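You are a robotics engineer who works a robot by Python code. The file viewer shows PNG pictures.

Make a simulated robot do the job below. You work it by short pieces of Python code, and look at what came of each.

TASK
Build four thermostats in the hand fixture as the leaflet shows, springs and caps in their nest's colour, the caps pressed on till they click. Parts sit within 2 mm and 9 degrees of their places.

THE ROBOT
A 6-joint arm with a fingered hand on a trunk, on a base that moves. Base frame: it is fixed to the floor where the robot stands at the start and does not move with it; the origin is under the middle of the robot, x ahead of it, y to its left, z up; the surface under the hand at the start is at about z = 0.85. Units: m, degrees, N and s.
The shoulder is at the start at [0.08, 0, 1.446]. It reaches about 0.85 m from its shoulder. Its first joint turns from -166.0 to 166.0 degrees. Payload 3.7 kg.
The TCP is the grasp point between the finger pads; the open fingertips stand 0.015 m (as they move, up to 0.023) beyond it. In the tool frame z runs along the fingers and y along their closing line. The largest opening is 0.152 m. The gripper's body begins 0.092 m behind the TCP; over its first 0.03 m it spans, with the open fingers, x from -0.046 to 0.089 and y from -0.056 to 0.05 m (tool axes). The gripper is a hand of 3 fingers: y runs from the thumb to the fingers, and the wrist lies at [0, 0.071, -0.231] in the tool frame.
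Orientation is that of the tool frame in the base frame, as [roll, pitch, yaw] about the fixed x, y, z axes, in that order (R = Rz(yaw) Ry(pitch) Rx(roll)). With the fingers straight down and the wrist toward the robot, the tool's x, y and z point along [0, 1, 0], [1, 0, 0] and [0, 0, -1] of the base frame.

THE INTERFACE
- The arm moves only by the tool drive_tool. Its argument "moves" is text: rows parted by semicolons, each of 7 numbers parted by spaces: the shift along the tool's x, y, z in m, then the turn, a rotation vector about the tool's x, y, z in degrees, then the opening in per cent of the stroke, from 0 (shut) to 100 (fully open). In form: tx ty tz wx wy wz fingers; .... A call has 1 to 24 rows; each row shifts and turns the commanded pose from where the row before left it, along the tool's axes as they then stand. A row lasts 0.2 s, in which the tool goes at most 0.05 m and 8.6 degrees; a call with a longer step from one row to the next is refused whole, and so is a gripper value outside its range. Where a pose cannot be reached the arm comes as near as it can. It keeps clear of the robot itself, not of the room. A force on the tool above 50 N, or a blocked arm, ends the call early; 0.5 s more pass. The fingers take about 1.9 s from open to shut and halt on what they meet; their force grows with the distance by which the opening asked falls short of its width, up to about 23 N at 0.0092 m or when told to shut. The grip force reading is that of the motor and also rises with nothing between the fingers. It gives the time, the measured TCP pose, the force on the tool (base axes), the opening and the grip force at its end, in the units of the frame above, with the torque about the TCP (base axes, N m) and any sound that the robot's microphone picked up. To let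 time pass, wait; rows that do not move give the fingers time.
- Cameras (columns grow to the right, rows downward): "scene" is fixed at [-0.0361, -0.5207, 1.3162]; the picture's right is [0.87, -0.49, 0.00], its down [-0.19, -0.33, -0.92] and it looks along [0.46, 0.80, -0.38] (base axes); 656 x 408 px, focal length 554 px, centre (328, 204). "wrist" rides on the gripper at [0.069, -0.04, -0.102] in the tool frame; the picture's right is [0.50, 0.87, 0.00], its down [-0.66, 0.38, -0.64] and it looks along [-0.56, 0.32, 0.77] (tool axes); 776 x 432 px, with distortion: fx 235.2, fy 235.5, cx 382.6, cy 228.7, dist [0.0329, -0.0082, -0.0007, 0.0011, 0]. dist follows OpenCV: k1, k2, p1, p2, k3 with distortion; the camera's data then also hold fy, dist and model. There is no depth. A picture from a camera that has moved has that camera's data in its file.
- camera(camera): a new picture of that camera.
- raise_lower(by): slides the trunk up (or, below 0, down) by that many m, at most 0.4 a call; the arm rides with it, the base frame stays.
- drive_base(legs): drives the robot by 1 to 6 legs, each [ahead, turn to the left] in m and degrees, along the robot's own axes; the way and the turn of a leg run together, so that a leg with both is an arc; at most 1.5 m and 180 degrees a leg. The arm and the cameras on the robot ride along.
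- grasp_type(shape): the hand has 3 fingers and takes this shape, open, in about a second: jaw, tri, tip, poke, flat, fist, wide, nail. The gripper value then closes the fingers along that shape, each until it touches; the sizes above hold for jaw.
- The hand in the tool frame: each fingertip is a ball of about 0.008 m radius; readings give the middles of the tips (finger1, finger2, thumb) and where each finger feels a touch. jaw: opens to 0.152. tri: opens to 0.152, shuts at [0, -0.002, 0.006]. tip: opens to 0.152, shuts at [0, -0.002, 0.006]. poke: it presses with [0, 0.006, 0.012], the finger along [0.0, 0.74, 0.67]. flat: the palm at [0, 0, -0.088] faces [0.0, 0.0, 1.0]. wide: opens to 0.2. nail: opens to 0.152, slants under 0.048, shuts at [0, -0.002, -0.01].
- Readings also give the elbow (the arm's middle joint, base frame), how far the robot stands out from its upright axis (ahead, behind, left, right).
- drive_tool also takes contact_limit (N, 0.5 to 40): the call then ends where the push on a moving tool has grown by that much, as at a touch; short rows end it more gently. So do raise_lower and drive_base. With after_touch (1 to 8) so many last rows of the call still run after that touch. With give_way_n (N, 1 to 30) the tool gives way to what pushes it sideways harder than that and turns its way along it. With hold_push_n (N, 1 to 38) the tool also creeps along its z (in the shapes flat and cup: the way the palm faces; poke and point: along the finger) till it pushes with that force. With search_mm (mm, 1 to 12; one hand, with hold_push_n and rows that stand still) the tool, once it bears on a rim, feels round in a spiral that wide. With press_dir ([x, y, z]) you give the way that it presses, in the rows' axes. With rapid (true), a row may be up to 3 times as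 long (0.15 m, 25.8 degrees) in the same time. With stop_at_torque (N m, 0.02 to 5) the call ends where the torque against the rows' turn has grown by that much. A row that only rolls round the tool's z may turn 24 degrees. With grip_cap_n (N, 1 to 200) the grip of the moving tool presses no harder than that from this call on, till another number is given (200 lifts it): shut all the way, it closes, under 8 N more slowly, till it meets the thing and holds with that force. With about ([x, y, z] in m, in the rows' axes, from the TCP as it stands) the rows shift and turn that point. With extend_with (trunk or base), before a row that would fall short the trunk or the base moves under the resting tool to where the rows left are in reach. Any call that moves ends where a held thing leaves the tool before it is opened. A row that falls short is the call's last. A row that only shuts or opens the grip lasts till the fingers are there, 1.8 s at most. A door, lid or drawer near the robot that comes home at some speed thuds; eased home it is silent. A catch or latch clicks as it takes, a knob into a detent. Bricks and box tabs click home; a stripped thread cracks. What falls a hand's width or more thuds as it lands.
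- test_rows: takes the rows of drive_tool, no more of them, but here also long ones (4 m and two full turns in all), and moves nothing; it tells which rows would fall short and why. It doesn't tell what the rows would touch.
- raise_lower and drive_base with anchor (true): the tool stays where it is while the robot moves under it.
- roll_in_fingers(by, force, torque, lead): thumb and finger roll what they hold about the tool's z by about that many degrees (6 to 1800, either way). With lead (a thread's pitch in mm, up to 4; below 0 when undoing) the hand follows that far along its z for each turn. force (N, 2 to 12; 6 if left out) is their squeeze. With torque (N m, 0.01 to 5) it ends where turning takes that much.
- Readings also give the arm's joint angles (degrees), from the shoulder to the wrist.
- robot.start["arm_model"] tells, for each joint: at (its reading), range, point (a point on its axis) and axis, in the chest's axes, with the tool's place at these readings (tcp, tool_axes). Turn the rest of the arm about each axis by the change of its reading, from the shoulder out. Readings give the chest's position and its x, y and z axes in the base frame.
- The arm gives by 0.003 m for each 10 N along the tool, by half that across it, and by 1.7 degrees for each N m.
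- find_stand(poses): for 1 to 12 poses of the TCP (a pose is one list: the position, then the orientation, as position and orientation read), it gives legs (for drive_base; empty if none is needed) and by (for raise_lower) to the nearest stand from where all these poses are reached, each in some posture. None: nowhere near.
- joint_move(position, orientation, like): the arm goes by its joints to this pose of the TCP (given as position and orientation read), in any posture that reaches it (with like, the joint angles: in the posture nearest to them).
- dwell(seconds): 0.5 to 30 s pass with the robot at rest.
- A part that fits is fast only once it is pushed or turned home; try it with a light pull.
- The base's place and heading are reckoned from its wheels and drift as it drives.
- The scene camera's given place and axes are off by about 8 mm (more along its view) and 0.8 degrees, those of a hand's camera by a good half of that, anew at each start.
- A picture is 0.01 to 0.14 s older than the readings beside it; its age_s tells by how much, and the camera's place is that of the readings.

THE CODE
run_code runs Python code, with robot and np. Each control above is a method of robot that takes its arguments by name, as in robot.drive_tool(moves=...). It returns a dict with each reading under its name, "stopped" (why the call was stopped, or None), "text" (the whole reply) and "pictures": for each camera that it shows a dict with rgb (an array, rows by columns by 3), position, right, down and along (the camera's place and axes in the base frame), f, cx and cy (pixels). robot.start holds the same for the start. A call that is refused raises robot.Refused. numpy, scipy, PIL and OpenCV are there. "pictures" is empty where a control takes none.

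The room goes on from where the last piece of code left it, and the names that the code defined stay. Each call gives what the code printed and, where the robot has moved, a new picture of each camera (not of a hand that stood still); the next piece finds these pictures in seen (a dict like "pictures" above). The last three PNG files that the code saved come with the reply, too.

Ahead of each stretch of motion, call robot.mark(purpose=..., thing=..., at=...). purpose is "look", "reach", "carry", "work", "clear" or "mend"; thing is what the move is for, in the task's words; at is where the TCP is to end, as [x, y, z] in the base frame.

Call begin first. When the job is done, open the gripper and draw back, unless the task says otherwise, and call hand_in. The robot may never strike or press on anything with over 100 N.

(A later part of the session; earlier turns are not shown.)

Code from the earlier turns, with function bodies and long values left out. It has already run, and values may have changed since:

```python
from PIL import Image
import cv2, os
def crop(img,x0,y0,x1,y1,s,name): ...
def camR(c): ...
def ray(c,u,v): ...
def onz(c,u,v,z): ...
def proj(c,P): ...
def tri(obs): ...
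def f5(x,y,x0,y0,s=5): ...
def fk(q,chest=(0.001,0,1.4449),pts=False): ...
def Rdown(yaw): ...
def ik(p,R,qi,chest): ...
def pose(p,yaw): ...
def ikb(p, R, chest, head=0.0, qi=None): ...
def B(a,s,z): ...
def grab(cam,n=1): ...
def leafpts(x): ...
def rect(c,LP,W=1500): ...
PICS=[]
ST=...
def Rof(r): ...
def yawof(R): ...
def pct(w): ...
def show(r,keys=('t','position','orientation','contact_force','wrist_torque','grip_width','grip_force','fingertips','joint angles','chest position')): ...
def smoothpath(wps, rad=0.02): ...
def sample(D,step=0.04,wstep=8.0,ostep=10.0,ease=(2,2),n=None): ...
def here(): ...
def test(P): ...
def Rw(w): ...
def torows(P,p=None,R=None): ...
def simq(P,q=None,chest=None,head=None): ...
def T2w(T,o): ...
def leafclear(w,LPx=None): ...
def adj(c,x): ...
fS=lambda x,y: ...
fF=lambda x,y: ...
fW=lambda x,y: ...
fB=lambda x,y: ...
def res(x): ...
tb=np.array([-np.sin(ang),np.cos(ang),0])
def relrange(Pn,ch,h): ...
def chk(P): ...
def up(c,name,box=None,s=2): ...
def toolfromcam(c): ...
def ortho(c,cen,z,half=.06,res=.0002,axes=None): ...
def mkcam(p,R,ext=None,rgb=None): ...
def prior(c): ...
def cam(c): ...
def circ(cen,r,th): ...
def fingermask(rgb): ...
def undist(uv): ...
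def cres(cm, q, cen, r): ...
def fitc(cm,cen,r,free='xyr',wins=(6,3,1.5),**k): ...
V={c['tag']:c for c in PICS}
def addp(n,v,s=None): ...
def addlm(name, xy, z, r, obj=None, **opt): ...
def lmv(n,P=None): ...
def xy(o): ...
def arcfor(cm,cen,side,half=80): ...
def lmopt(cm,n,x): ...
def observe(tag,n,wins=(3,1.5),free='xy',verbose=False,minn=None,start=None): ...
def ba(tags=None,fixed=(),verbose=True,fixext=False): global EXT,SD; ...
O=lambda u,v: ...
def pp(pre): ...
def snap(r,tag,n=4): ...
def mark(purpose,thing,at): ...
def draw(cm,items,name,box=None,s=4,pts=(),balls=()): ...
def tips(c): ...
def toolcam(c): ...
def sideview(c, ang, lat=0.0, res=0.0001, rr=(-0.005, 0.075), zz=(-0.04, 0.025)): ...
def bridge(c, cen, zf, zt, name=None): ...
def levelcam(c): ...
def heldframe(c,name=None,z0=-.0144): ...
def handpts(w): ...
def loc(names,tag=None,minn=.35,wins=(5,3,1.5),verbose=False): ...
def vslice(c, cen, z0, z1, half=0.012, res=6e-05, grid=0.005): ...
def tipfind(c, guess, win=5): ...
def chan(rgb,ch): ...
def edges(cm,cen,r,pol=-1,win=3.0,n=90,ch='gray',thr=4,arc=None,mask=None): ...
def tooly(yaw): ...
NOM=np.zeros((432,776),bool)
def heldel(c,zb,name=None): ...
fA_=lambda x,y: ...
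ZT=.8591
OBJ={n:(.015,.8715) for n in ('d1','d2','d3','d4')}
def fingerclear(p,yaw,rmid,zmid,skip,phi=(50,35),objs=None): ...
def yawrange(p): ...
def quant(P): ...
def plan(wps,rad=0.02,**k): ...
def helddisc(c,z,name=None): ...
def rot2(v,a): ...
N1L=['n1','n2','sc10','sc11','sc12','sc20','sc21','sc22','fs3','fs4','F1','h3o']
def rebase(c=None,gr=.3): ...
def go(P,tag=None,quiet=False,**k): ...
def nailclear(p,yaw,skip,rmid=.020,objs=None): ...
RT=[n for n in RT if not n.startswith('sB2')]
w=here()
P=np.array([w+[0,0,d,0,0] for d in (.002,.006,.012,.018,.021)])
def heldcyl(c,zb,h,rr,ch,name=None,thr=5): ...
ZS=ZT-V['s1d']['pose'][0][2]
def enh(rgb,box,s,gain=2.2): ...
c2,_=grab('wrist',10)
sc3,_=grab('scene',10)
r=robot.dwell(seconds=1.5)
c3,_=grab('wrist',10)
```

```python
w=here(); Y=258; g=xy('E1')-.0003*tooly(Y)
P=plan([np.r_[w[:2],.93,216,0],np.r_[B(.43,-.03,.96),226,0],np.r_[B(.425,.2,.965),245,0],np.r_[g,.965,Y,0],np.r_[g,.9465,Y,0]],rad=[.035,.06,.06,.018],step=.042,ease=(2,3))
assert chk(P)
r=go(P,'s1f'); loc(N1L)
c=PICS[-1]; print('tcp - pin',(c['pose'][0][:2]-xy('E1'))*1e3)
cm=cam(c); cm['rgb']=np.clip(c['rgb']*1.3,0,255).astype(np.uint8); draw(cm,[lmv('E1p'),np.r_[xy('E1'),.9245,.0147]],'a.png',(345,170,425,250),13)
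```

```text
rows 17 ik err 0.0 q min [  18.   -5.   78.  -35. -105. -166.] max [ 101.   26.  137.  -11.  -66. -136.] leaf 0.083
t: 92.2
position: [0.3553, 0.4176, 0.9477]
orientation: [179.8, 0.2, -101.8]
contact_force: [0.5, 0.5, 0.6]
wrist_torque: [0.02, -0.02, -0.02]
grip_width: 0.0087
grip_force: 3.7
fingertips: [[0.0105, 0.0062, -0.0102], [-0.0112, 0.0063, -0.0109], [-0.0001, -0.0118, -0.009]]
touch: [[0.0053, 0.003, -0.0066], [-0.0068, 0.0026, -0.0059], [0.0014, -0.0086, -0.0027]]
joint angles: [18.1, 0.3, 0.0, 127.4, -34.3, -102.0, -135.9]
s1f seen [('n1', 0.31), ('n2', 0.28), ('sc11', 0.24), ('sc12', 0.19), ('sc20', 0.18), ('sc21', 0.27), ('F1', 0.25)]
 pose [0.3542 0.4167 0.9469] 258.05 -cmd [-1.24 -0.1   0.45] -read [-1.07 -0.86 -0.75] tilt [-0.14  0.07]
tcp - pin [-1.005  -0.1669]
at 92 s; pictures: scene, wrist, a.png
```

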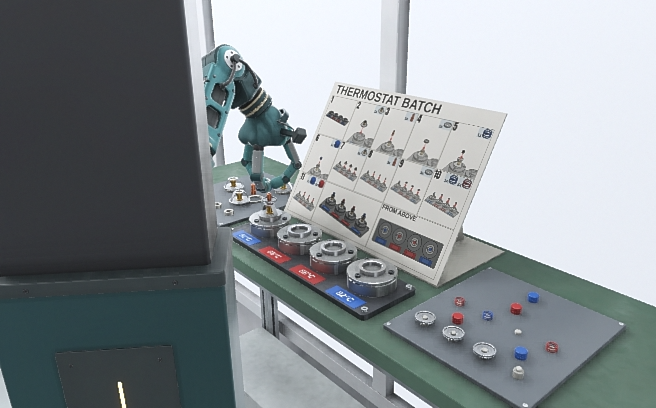

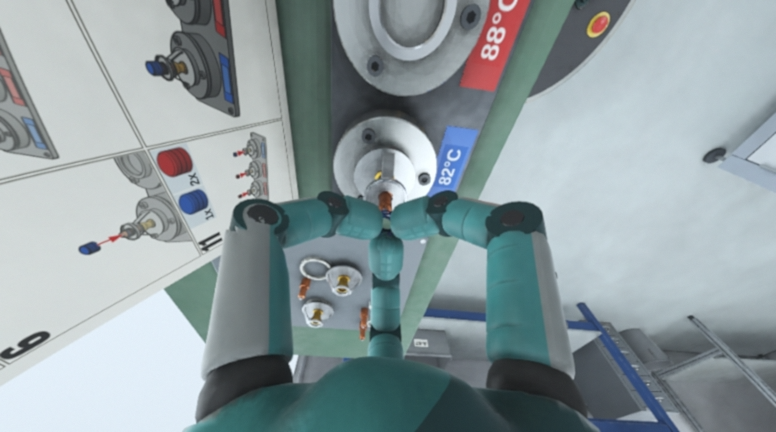

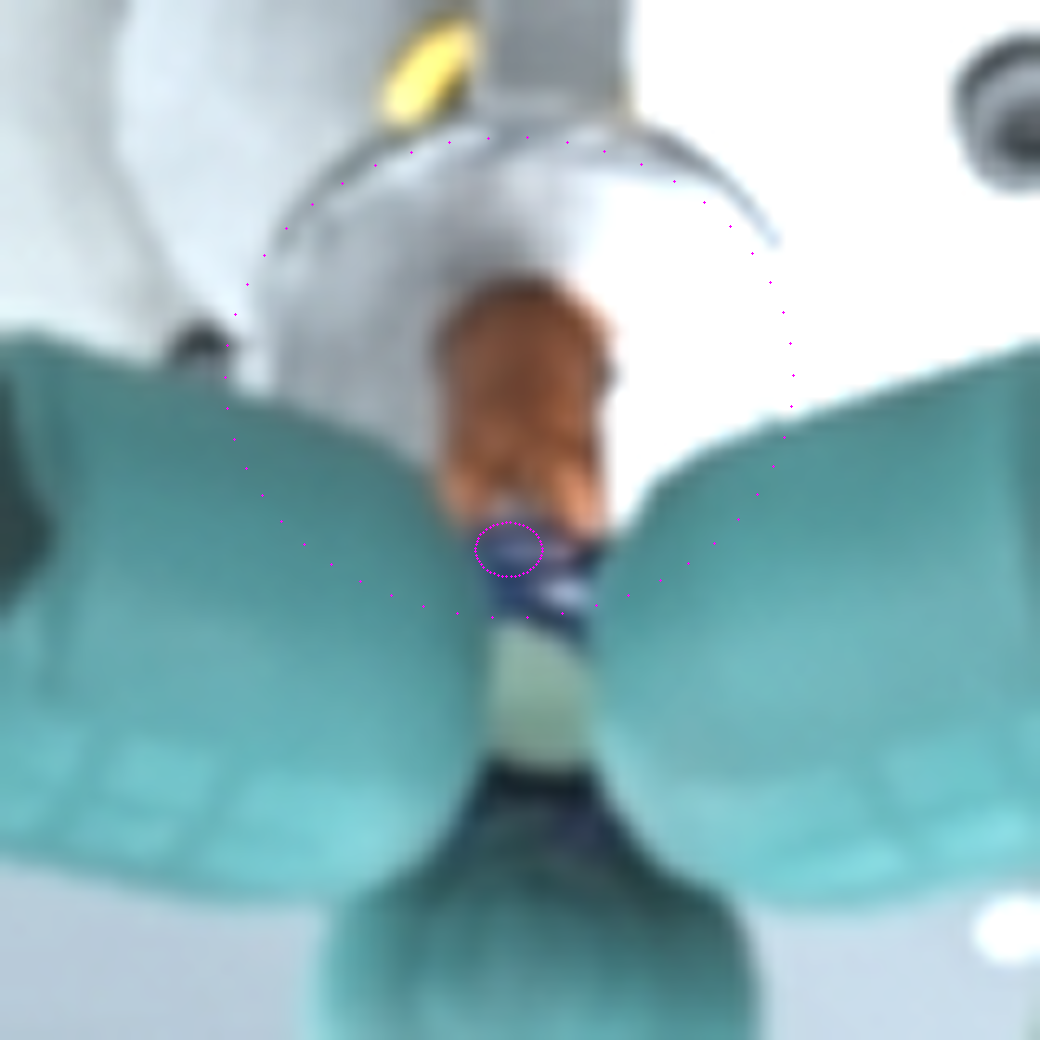

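```python
rebase(); g=np.array([.3548,.4169])
zs=[.9455,.9435,.9415,.940,.9385,.937,.9355,.934,.9325,.931,.9295,.928,.9268,.9256,.9245]
r=go(np.array([np.r_[g,z,Y,0] for z in zs]),'s1g',contact_limit=2)
loc(N1L); c=PICS[-1]; print('tcp - pin',(c['pose'][0][:2]-xy('E1'))*1e3)
cm=cam(c); cm['rgb']=np.clip(c['rgb']*1.5,0,255).astype(np.uint8); draw(cm,[lmv('E1p'),np.r_[xy('E1'),.9245,.0147]],'a.png',(345,180,425,260),13)
```

```text
rebase mm [-1.24 -0.1   0.45] deg [0.07 0.14 0.05]
t: 95.8
position: [0.3551, 0.4169, 0.9262]
orientation: [179.8, 0.2, -101.8]
contact_force: [-0.6, -0.1, -0.4]
wrist_torque: [0.01, 0.01, -0.01]
grip_width: 0.0088
grip_force: 3.9
fingertips: [[0.0101, 0.0056, -0.011], [-0.0111, 0.0066, -0.0099], [-0.0001, -0.0118, -0.009]]
touch: [[0.005, 0.0025, -0.0073], [-0.0065, 0.0022, -0.0053], [0.0009, -0.0078, -0.0039]]
joint angles: [18.2, -1.3, 0.0, 124.2, -33.8, -98.0, -133.2]
stopped in row 15: the force on the tool changed by as much as was asked; the commanded pose now lies on the row's line, as far along as the tool got
s1g seen [('n1', 0.28), ('n2', 0.28), ('sc12', 0.11), ('sc20', 0.16), ('sc21', 0.31), ('F1', 0.2)]
 pose [0.3552 0.4173 0.9266] 258.25 -cmd [0.09 0.39 0.38] -read [0.09 0.39 0.38] tilt [-0.11  0.27]
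tcp - pin [-0.0639  0.3566]
at 96 s; pictures: scene, wrist, a.png
```

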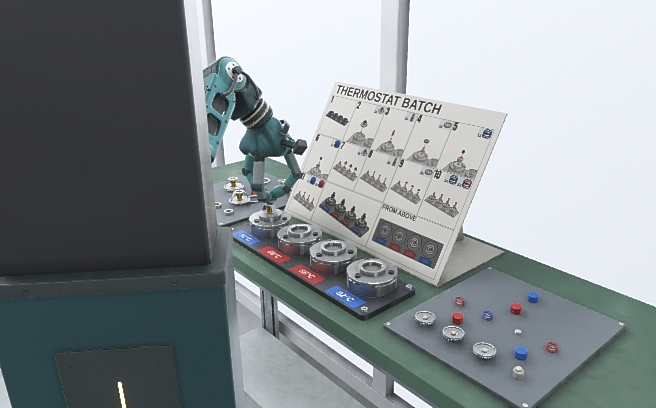

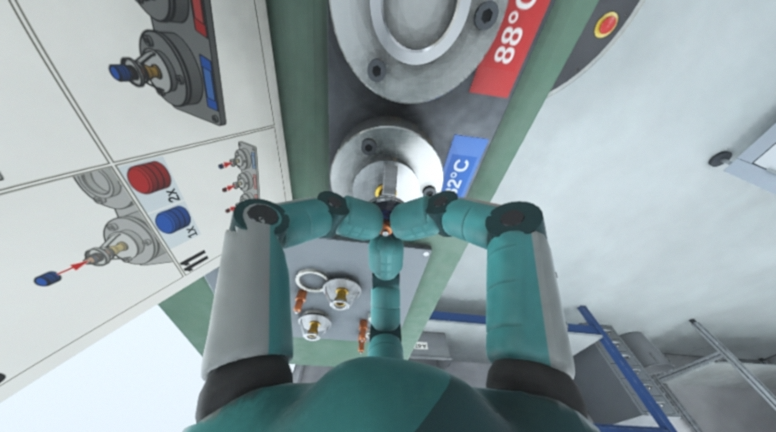

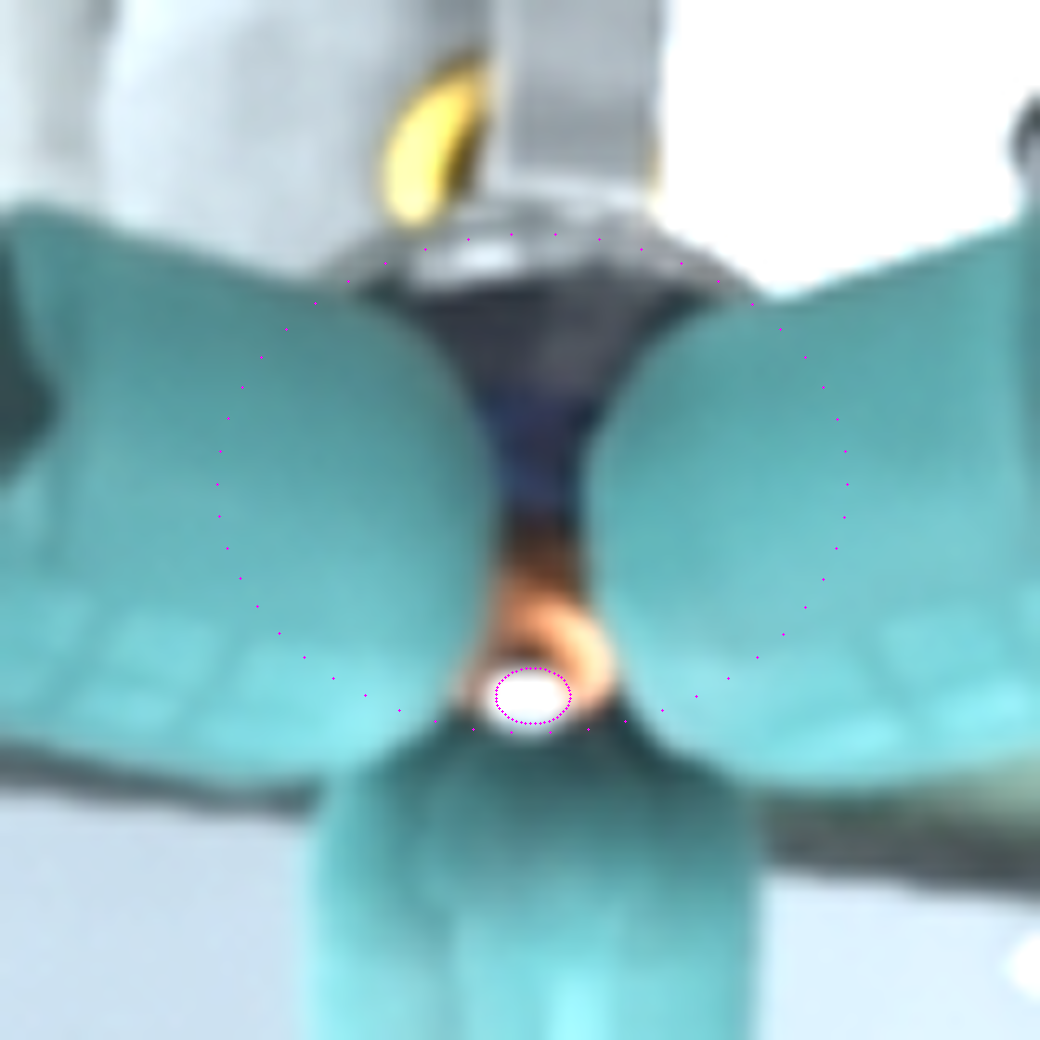

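```python
rebase(); w=here()
mark('clear','blue spring',w+[0,0,.035,0,0])
r=go(np.array([np.r_[w[:4],17]]),quiet=True)
P=plan([np.r_[w[:2],.944,Y,17],np.r_[w[:2]-.006*tb[:2],.956,Y-1,17]],rad=.008,step=.012,ease=(1,1))
r=go(P,'s1h',quiet=True); loc(N1L); c=PICS[-1]; cm=cam(c)
x,E,e=fitc(cm,lmv('E1p')[:3],.0016,free='xy',wins=(3,1.5),ch='B',n=16,thr=8); print('pin',None if x is None else (x[:2]-xy('n1'))*1e3)
draw(cm,[lmv('E1p'),np.r_[xy('E1'),.9245,.0147]],'a.png',(345,160,425,240),13)
sc3,_=grab('scene',8); up(sc3,'b.png',(240,175,300,235),16)
```

```text
rebase mm [0.09 0.39 0.38] deg [0.27 0.11 0.25]
t 96.5 [0.355, 0.417, 0.9261] F [-0.2, -0.4, 0.1] w 0.0128 0.1 stopped None
t 97.9 [0.3562, 0.411, 0.9578] F [0.8, -0.5, 0.4] w 0.0246 0.1 stopped None
s1h seen [('n1', 0.38), ('n2', 0.2), ('sc11', 0.22), ('sc12', 0.12), ('sc20', 0.27), ('sc21', 0.21), ('F1', 0.22)]
 pose [0.3559 0.4113 0.9575] 257.14 -cmd [-0.38 -0.12  1.48] -read [-0.3   0.27 -0.32] tilt [0.01 0.13]
pin [0.0298 1.1883]
at 98 s; pictures: scene, wrist, a.png, b.png
```

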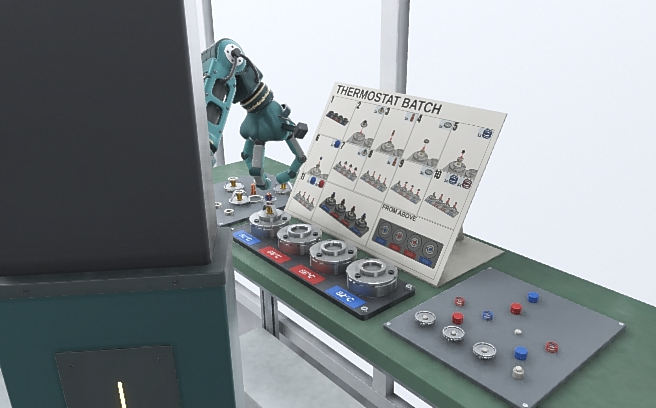

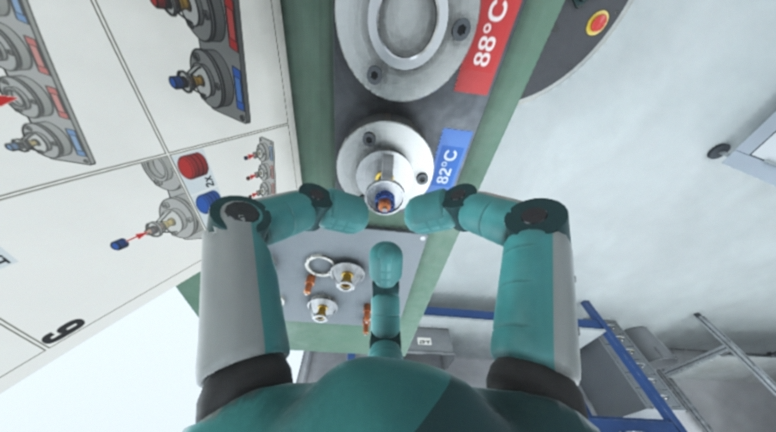

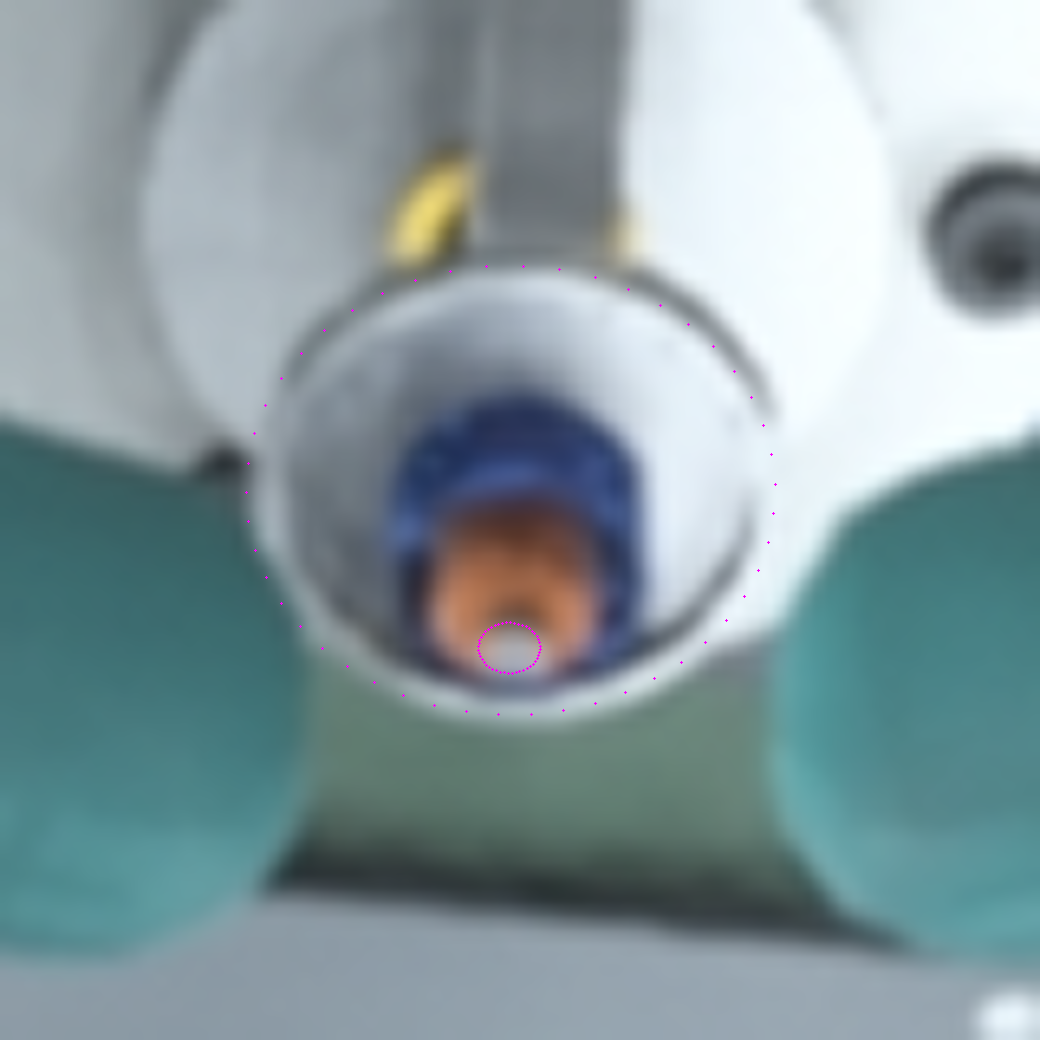

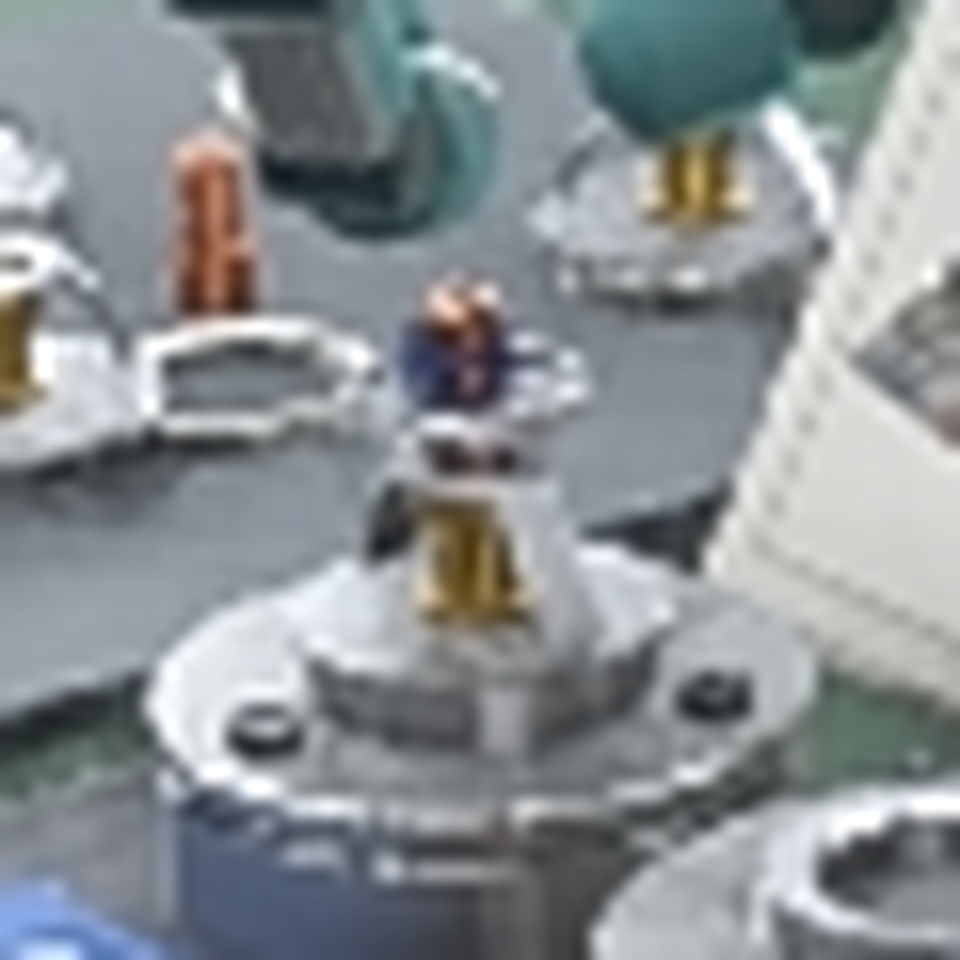

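```python
PIN1=x[:2].copy(); OBJ.pop('sB2'); OBJ['sB2peg']=(.0037,.8640)
for n in ('capB2','capB1'):
    lo,hi=yawrange(np.r_[xy(n),.857]); print(n,round(lo),round(hi),[(int(y),round(nailclear(xy(n),y,n,.0205)[0]*1e3,1)) for y in np.arange(np.ceil(lo/10)*10,hi+1,4)])
```

```text
capB2 136 216 [(140, -7.3), (144, -5.3), (148, -2.9), (152, -2.2), (156, -4.9), (160, -7.4), (164, -8.5), (168, -9.3), (172, -9.4), (176, -9.4), (180, -9.5), (184, -9.6), (188, -9.5), (192, -9.1), (196, -8.7), (200, -7.5), (204, -5.2), (208, -2.4), (212, 0.4), (216, 3.0)]
capB1 182 232 [(190, 7.2), (194, 4.6), (198, 1.8), (202, -0.8), (206, -3.1), (210, -4.7), (214, -5.5), (218, -5.8), (222, -5.8), (226, -5.7), (230, -5.2)]
at 98 s; pictures: none, as the robot has not moved
```

```python
rebase(); Y=193; g=xy('capB1')-.0003*tooly(Y)
P=plan([np.r_[B(.425,.15,.962),240,17],np.r_[B(.45,-.09,.945),212,17],np.r_[g,.905,Y,17],np.r_[g,.868,Y,17]],rad=[.08,.07,.03],step=.04,ease=(2,3))
assert chk(P); test(P)
mark('reach','blue cap',np.r_[g,.8566])
r=go(P,'c1a',quiet=True); loc(RT); c=PICS[-1]; print('off',(xy('capB1')-c['pose'][0][:2])*1e3,r['fingertips'])
draw(cam(c),[lmv('capB1t')],'a.png',(320,160,450,280),9,balls=tips(c))
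```

```text
rebase mm [-0.38 -0.12  1.48] deg [ 0.13 -0.01  0.14]
rows 18 ik err 0.0 q min [  21.   -5.   44.  -35. -104. -159.] max [  92.   41.  137.  -17.  -65. -116.] leaf 0.017
18 every row is in reach
fingertips at the last pose, as now bent (base frame): [[0.573, -0.024, 0.878], [0.608, -0.016, 0.878], [0.597, -0.05, 0.878]]
t 102.2 [0.593, -0.0287, 0.8675] F [0.0, -0.1, 0.1] w 0.0247 0.1 stopped None
c1a seen [('capB1t', 0.18), ('capB1b', 0.35), ('capR1t', 0.19), ('capR1b', 0.15), ('capR2t', 0.36), ('capR2b', 0.35), ('sB1t', 0.18), ('sB1b', 0.17), ('sR1t', 0.15), ('sR1b', 0.4), ('tscr2', 0.23)]
 pose [ 0.5942 -0.0285  0.8672] 192.99 -cmd [ 1.29  0.12 -0.79] -read [ 1.2   0.22 -0.29] tilt [-0.01  0.01]
off [-1.5222  0.3497] [[0.018, 0.01, -0.0093], [-0.0175, 0.0101, -0.0099], [0.0008, -0.0215, -0.01]]
at 102 s; pictures: scene, wrist, a.png
```

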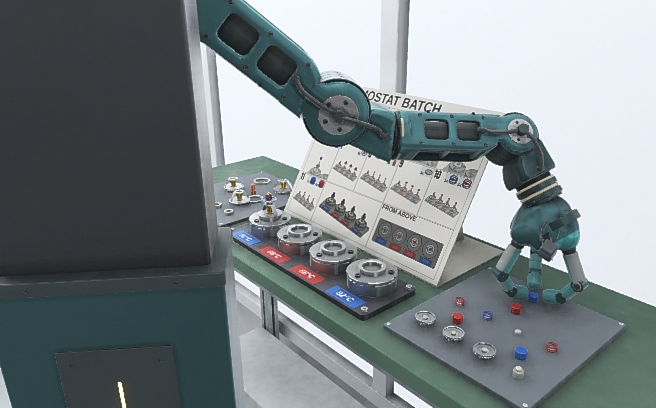

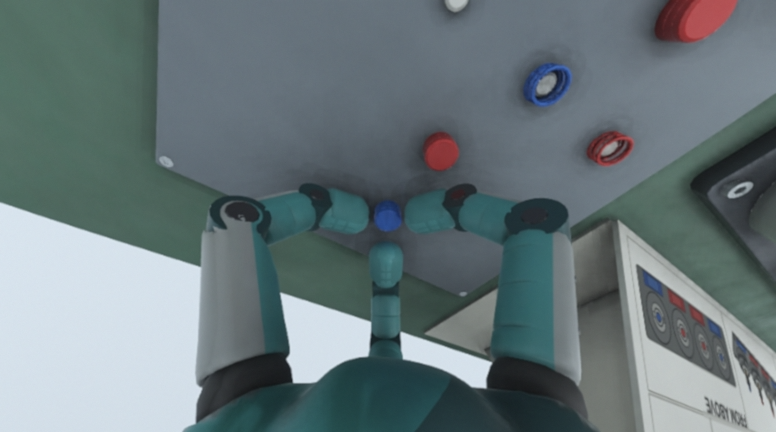

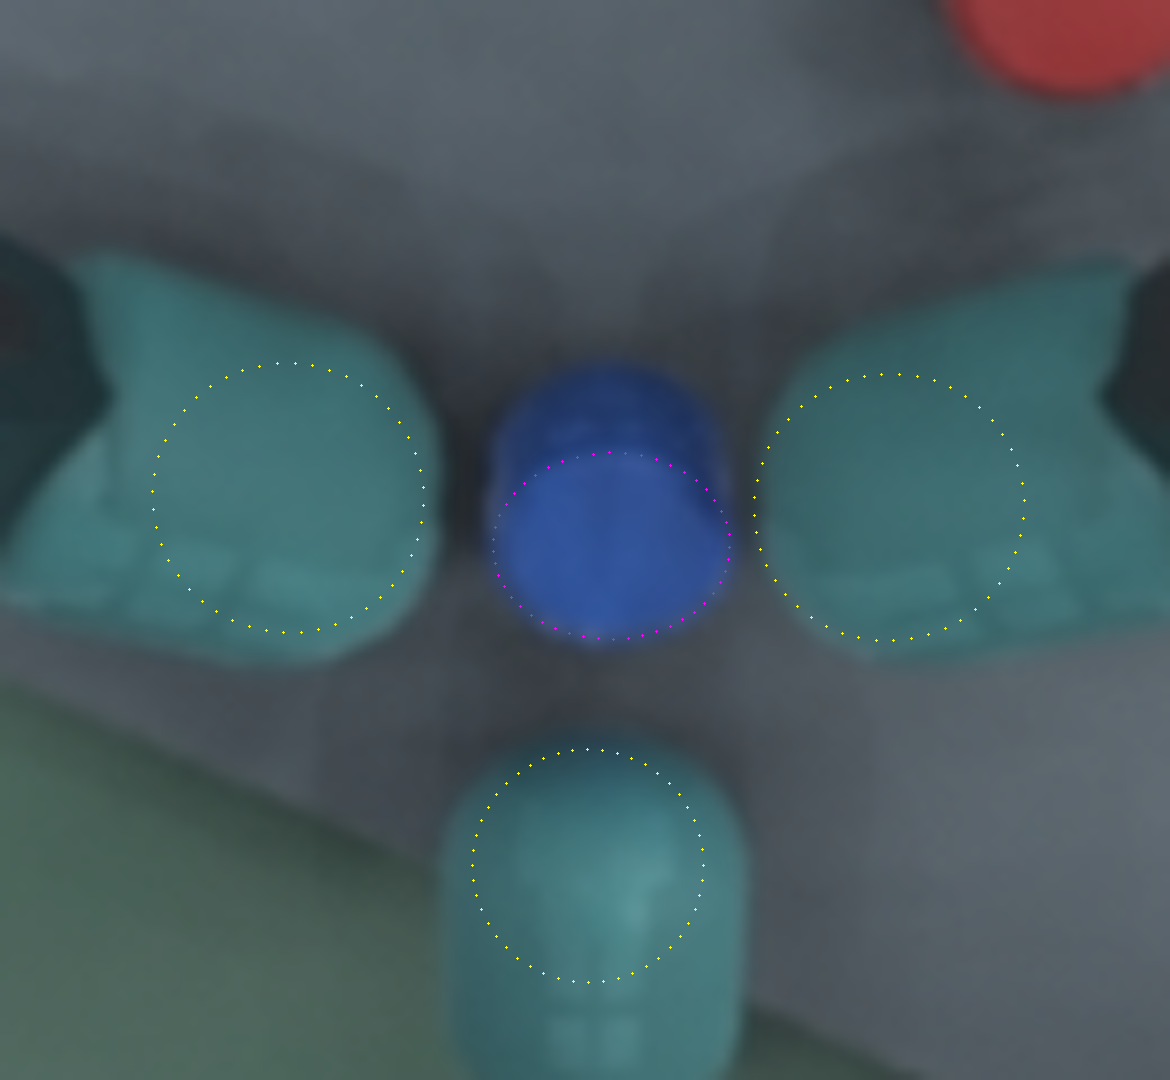

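```python
rebase(); g=xy('capB1')-.0003*tooly(Y)
P=np.array([np.r_[g,z,Y,17] for z in (.8645,.8605,.858,.857)]+[np.r_[g,.857,Y,0]]*3)
r=go(P,'c1b',grip_cap_n=7); RT=[n for n in RT if not n.startswith('capB1')]; loc(RT); c=PICS[-1]
ZC=ZT-c['pose'][0][2]; heldcyl(c,ZC,.0095,.0078,'blue','a.png')
```

```text
rebase mm [ 1.29  0.12 -0.79] deg [ 0.01  0.01 -0.01]
t: 104.4
position: [0.5911, -0.0288, 0.8577]
orientation: [-179.9, -0.1, -167.1]
contact_force: [-0.3, 0.1, 0.7]
mean force: [0.04, -0.03, 0.1]
wrist_torque: [0.03, 0.01, 0.02]
grip_width: 0.013
grip_force: 7.2
fingertips: [[0.0118, 0.0068, -0.0109], [-0.0116, 0.0073, -0.01], [-0.0003, -0.014, -0.0114]]
touch: [[0.0072, 0.0036, -0.0103], [-0.006, 0.0038, -0.0093], [-0.0002, -0.0076, -0.0112]]
joint angles: [88.2, 41.9, 0.0, 41.0, -36.3, -62.3, -114.1]
c1b seen [('capR1t', 0.25), ('capR1b', 0.14), ('capR2t', 0.46), ('capR2b', 0.27), ('sB1t', 0.26), ('sB1b', 0.21), ('sR1t', 0.31), ('sR1b', 0.3), ('tscr2', 0.17), ('tscr3', 0.28)]
 pose [ 0.592  -0.0293  0.8576] 192.95 -cmd [-0.78 -0.92  0.62] -read [ 0.87 -0.54 -0.08] tilt [-0.1  -0.08]
c1b top [-0.47  0.47 10.98  7.8 ] 24 0.27 foot [-0.74  0.11  1.48  7.8 ] 16 0.23
at 104 s; pictures: scene, wrist, a.png
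```

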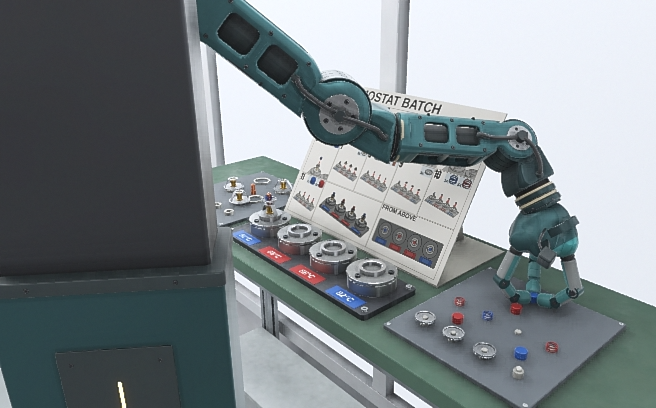

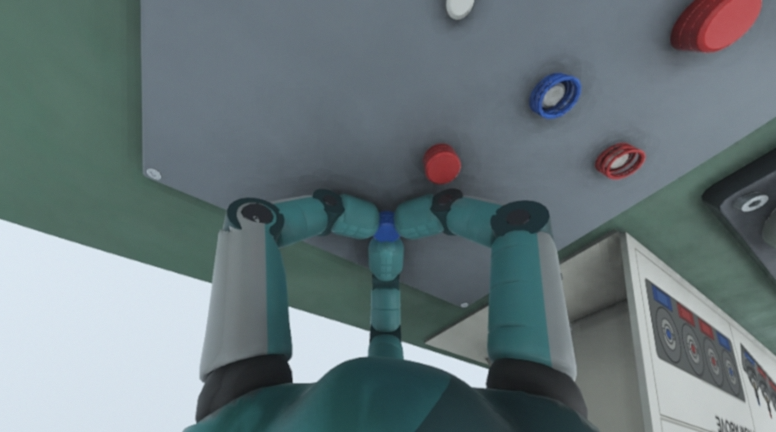

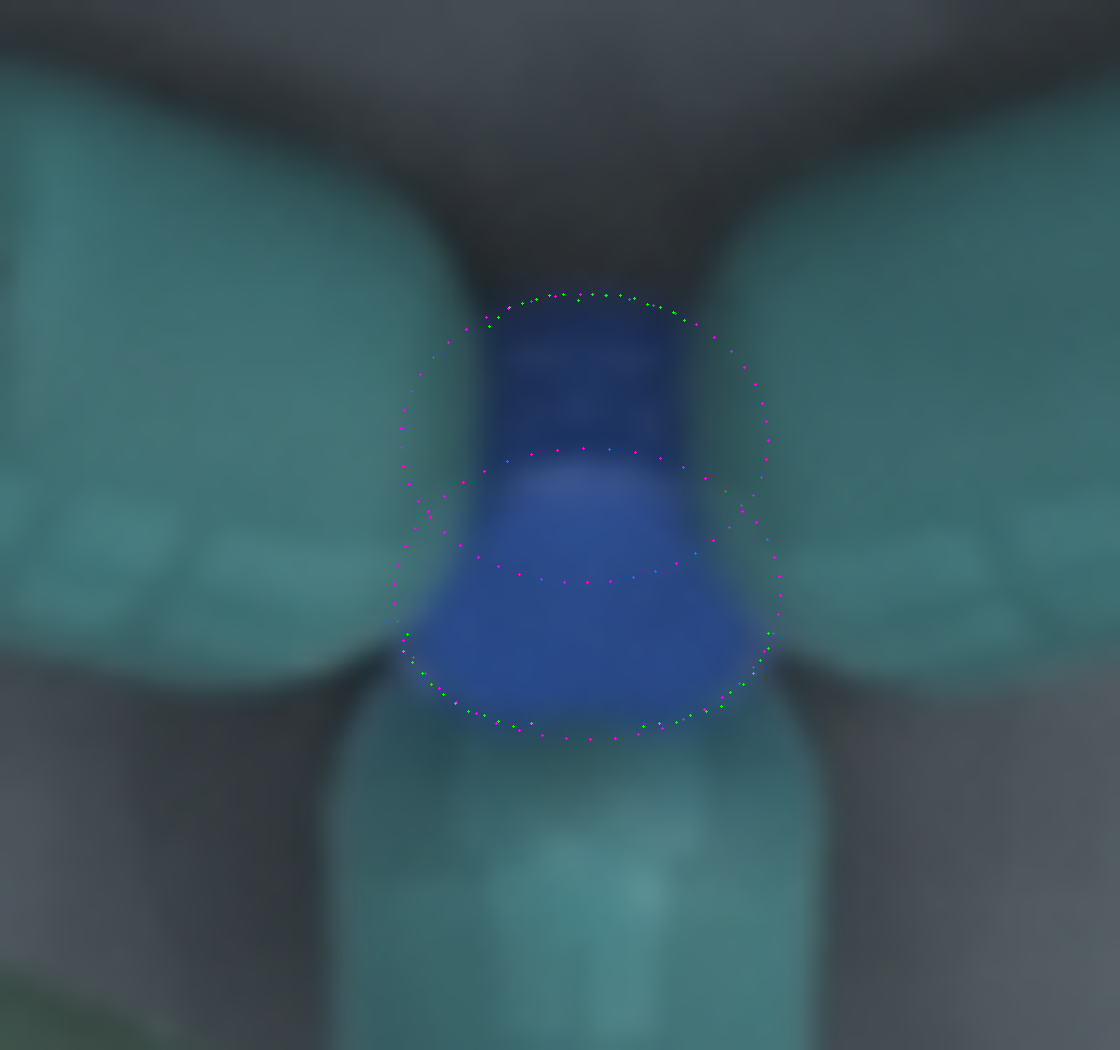

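```python
rebase(); w=here()
mark('carry','blue cap',np.r_[PIN1,.928])
P=np.array([w+[0,0,d,0,0] for d in (.002,.006,.012,.018,.021)])
r=go(P,'c1c'); heldcyl(PICS[-1],ZC,.0095,.0078,'blue','a.png')
```

```text
rebase mm [-0.78 -0.92  0.62] deg [-0.08  0.1  -0.05]
t: 105.7
position: [0.5915, -0.0283, 0.8801]
orientation: [-179.9, 0.0, -167.1]
contact_force: [0.3, 0.1, 1.0]
wrist_torque: [0.03, 0.0, -0.01]
grip_width: 0.0129
grip_force: 7.0
fingertips: [[0.0118, 0.0068, -0.0109], [-0.0116, 0.0073, -0.01], [-0.0003, -0.014, -0.0114]]
touch: [[0.0069, 0.0039, -0.0107], [-0.0061, 0.0039, -0.0098], [0.0008, -0.008, -0.0114]]
joint angles: [88.2, 40.3, 0.0, 48.8, -34.6, -67.4, -118.1]
c1c top [-0.33  0.22 10.98  7.8 ] 24 0.28 foot [-0.72  0.09  1.48  7.8 ] 16 0.21
at 106 s; pictures: scene, wrist, a.png
```

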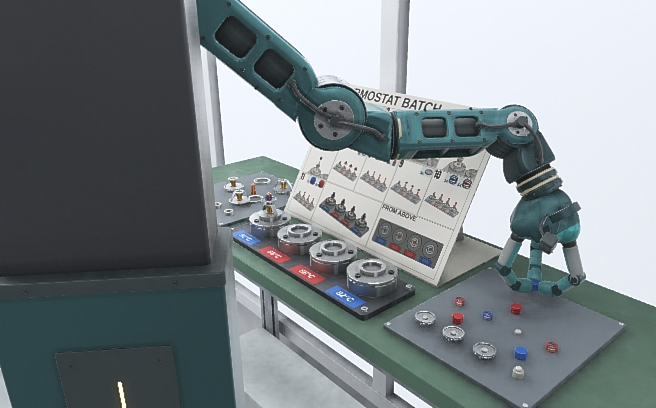

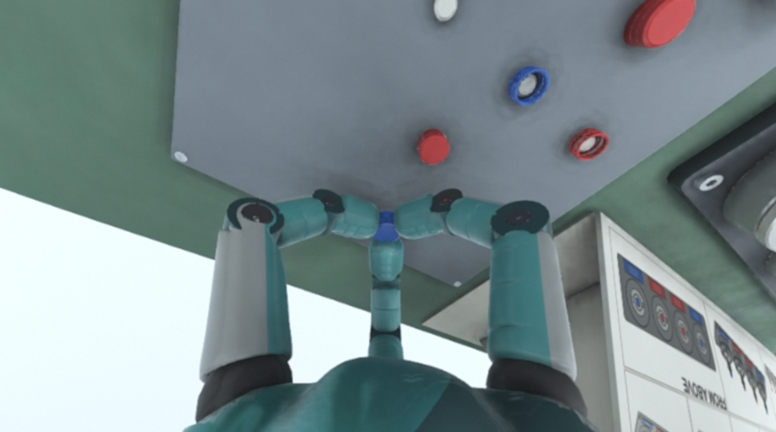

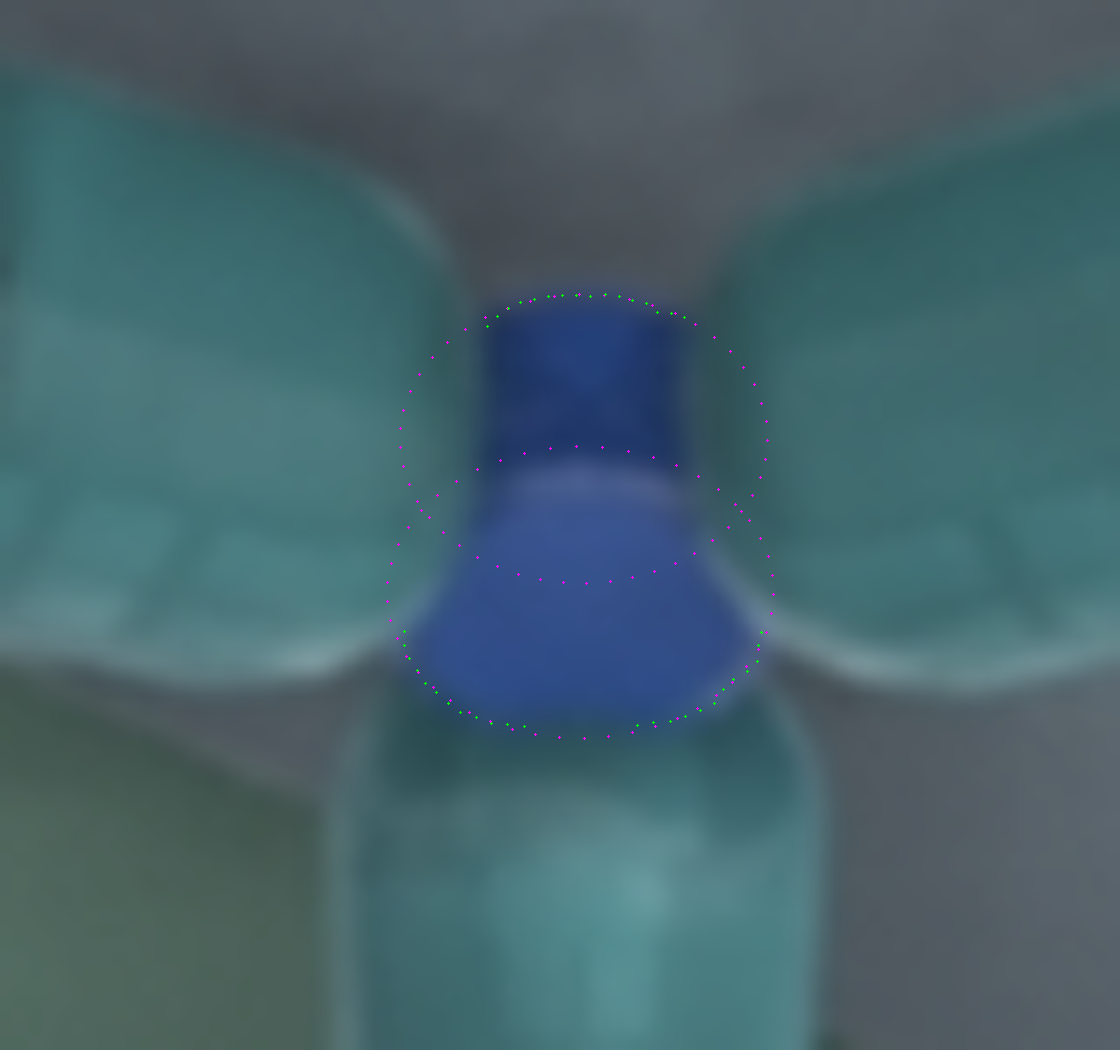

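```python
w=here(); Y=258; hc=rot2([-.0005,.00015],Y-193); g=PIN1-hc
P=plan([np.r_[B(.565,-.138,.91),195,0],np.r_[B(.435,-.115,.945),214,0],np.r_[B(.425,.18,.96),243,0],np.r_[g,.96,Y,0],np.r_[g,.941,Y,0]],rad=[.02,.08,.06,.018],step=.042,ease=(2,3))
assert chk(P); print(np.round([leafclear(w) for w in P],3))
r=go(P,'c1d',quiet=True); loc(N1L); c=PICS[-1]
x,b=heldcyl(c,ZC,.0095,.0078,'blue')
print('cap - pin',(c['pose'][0][:2]+x[:2]-PIN1)*1e3, r['touch'])
cm=cam(c); cm['rgb']=np.clip(c['rgb']*1.3,0,255).astype(np.uint8); draw(cm,[np.r_[PIN1,.9383,.0016],np.r_[PIN1,.9245,.0147]],'a.png',(345,170,425,250),13)
```

```text
rows 18 ik err 0.0 q min [  18.   -5.   54.  -35. -104. -162.] max [  97.   39.  137.  -14.  -70. -122.] leaf 0.031
[0.031 0.054 0.073 0.078 0.086 0.088 0.092 0.09  0.092 0.094 0.096 0.097 0.098 0.098 0.098 0.099 0.094 0.09 ]
t 109.8 [0.3562, 0.4187, 0.9394] F [-0.7, 0.2, 0.4] w 0.0128 7.1 stopped None
c1d seen [('n1', 0.26), ('n2', 0.22), ('sc11', 0.36), ('sc12', 0.27), ('sc20', 0.3), ('sc21', 0.22), ('F1', 0.2)]
 pose [0.3553 0.419  0.9396] 258.1 -cmd [ 0.07  1.43 -1.38] -read [-0.93  0.35  0.22] tilt [ 0.12 -0.06]
c1d top [-0.3  -0.15 10.98  7.8 ] 20 0.23 foot [-0.1  -0.77  1.48  7.8 ] 15 0.21
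cap - pin [0.1232 1.6754] [[0.0073, 0.0038, -0.0101], [-0.0064, 0.0033, -0.0105], [-0.0003, -0.0081, -0.0099]]
at 110 s; pictures: scene, wrist, a.png
```

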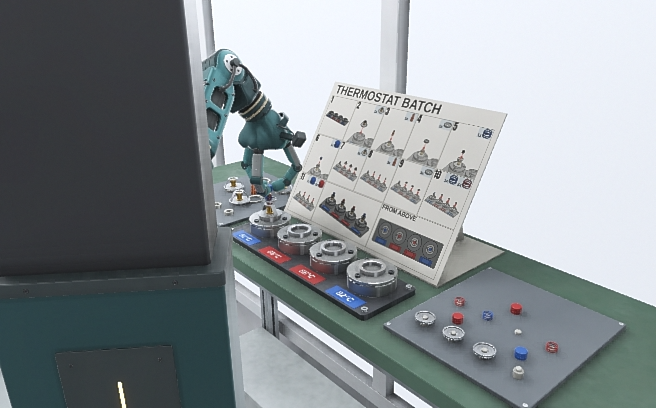

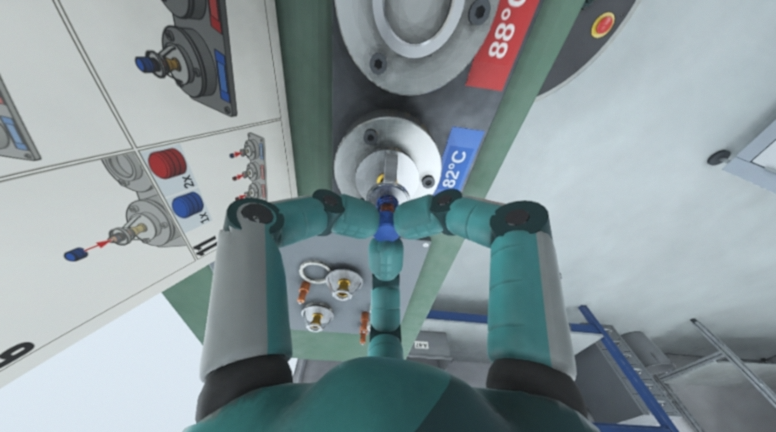

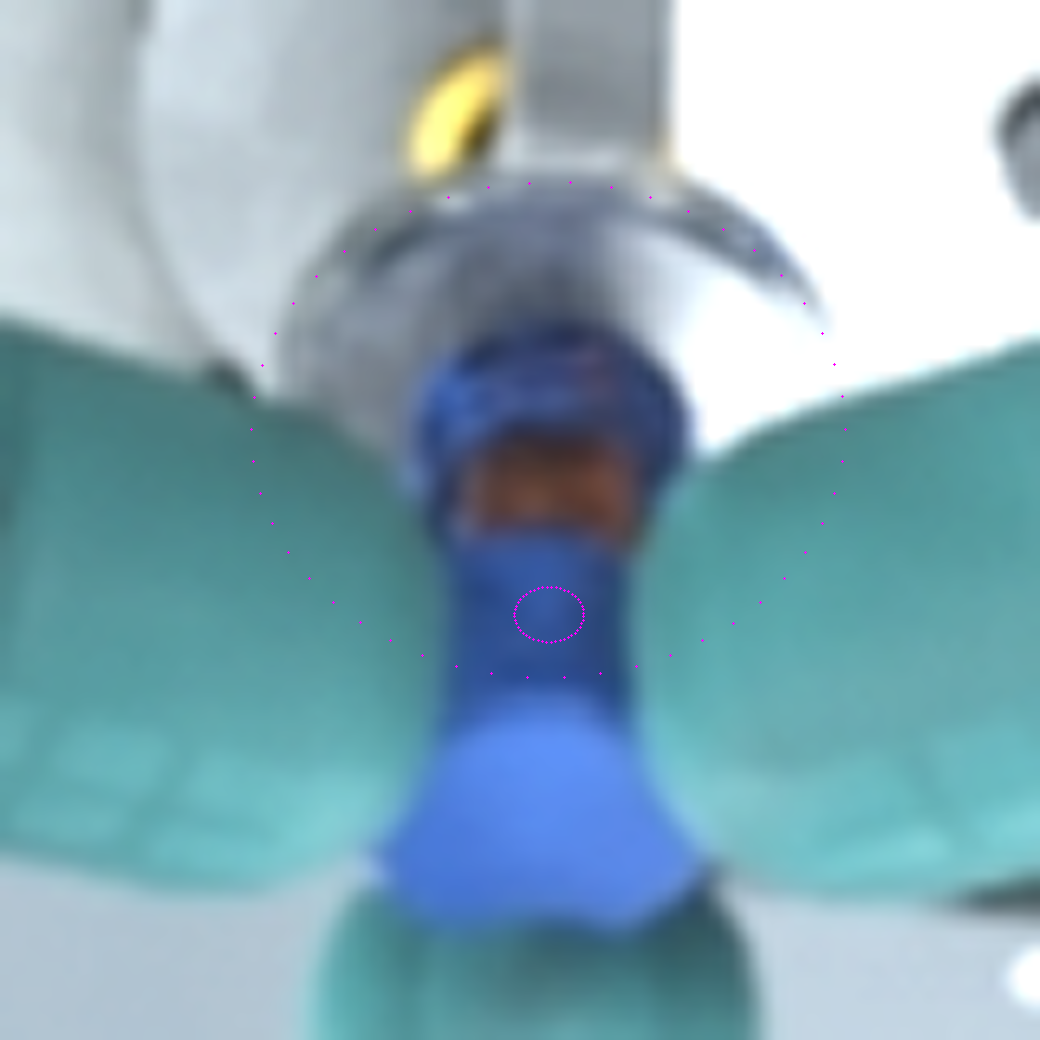

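```python
import inspect
c=V['c1d']
up(c,'a.png',None,2)
draw(cam(c),[np.r_[PIN1,0.9383,0.002],np.r_[PIN1,.9294,.0071]],'b.png',(320,160,450,290),8)
s,_=grab('scene',4); up(s,'c.png',None,2)
print(c['pose'])
```

```text
(array([0.3553, 0.419 , 0.9396]), array([[-0.2063, -0.9785,  0.002 ],
       [-0.9785,  0.2063, -0.001 ],
       [ 0.0006, -0.0022, -1.    ]]))
at 110 s; pictures: a.png, b.png, c.png
```

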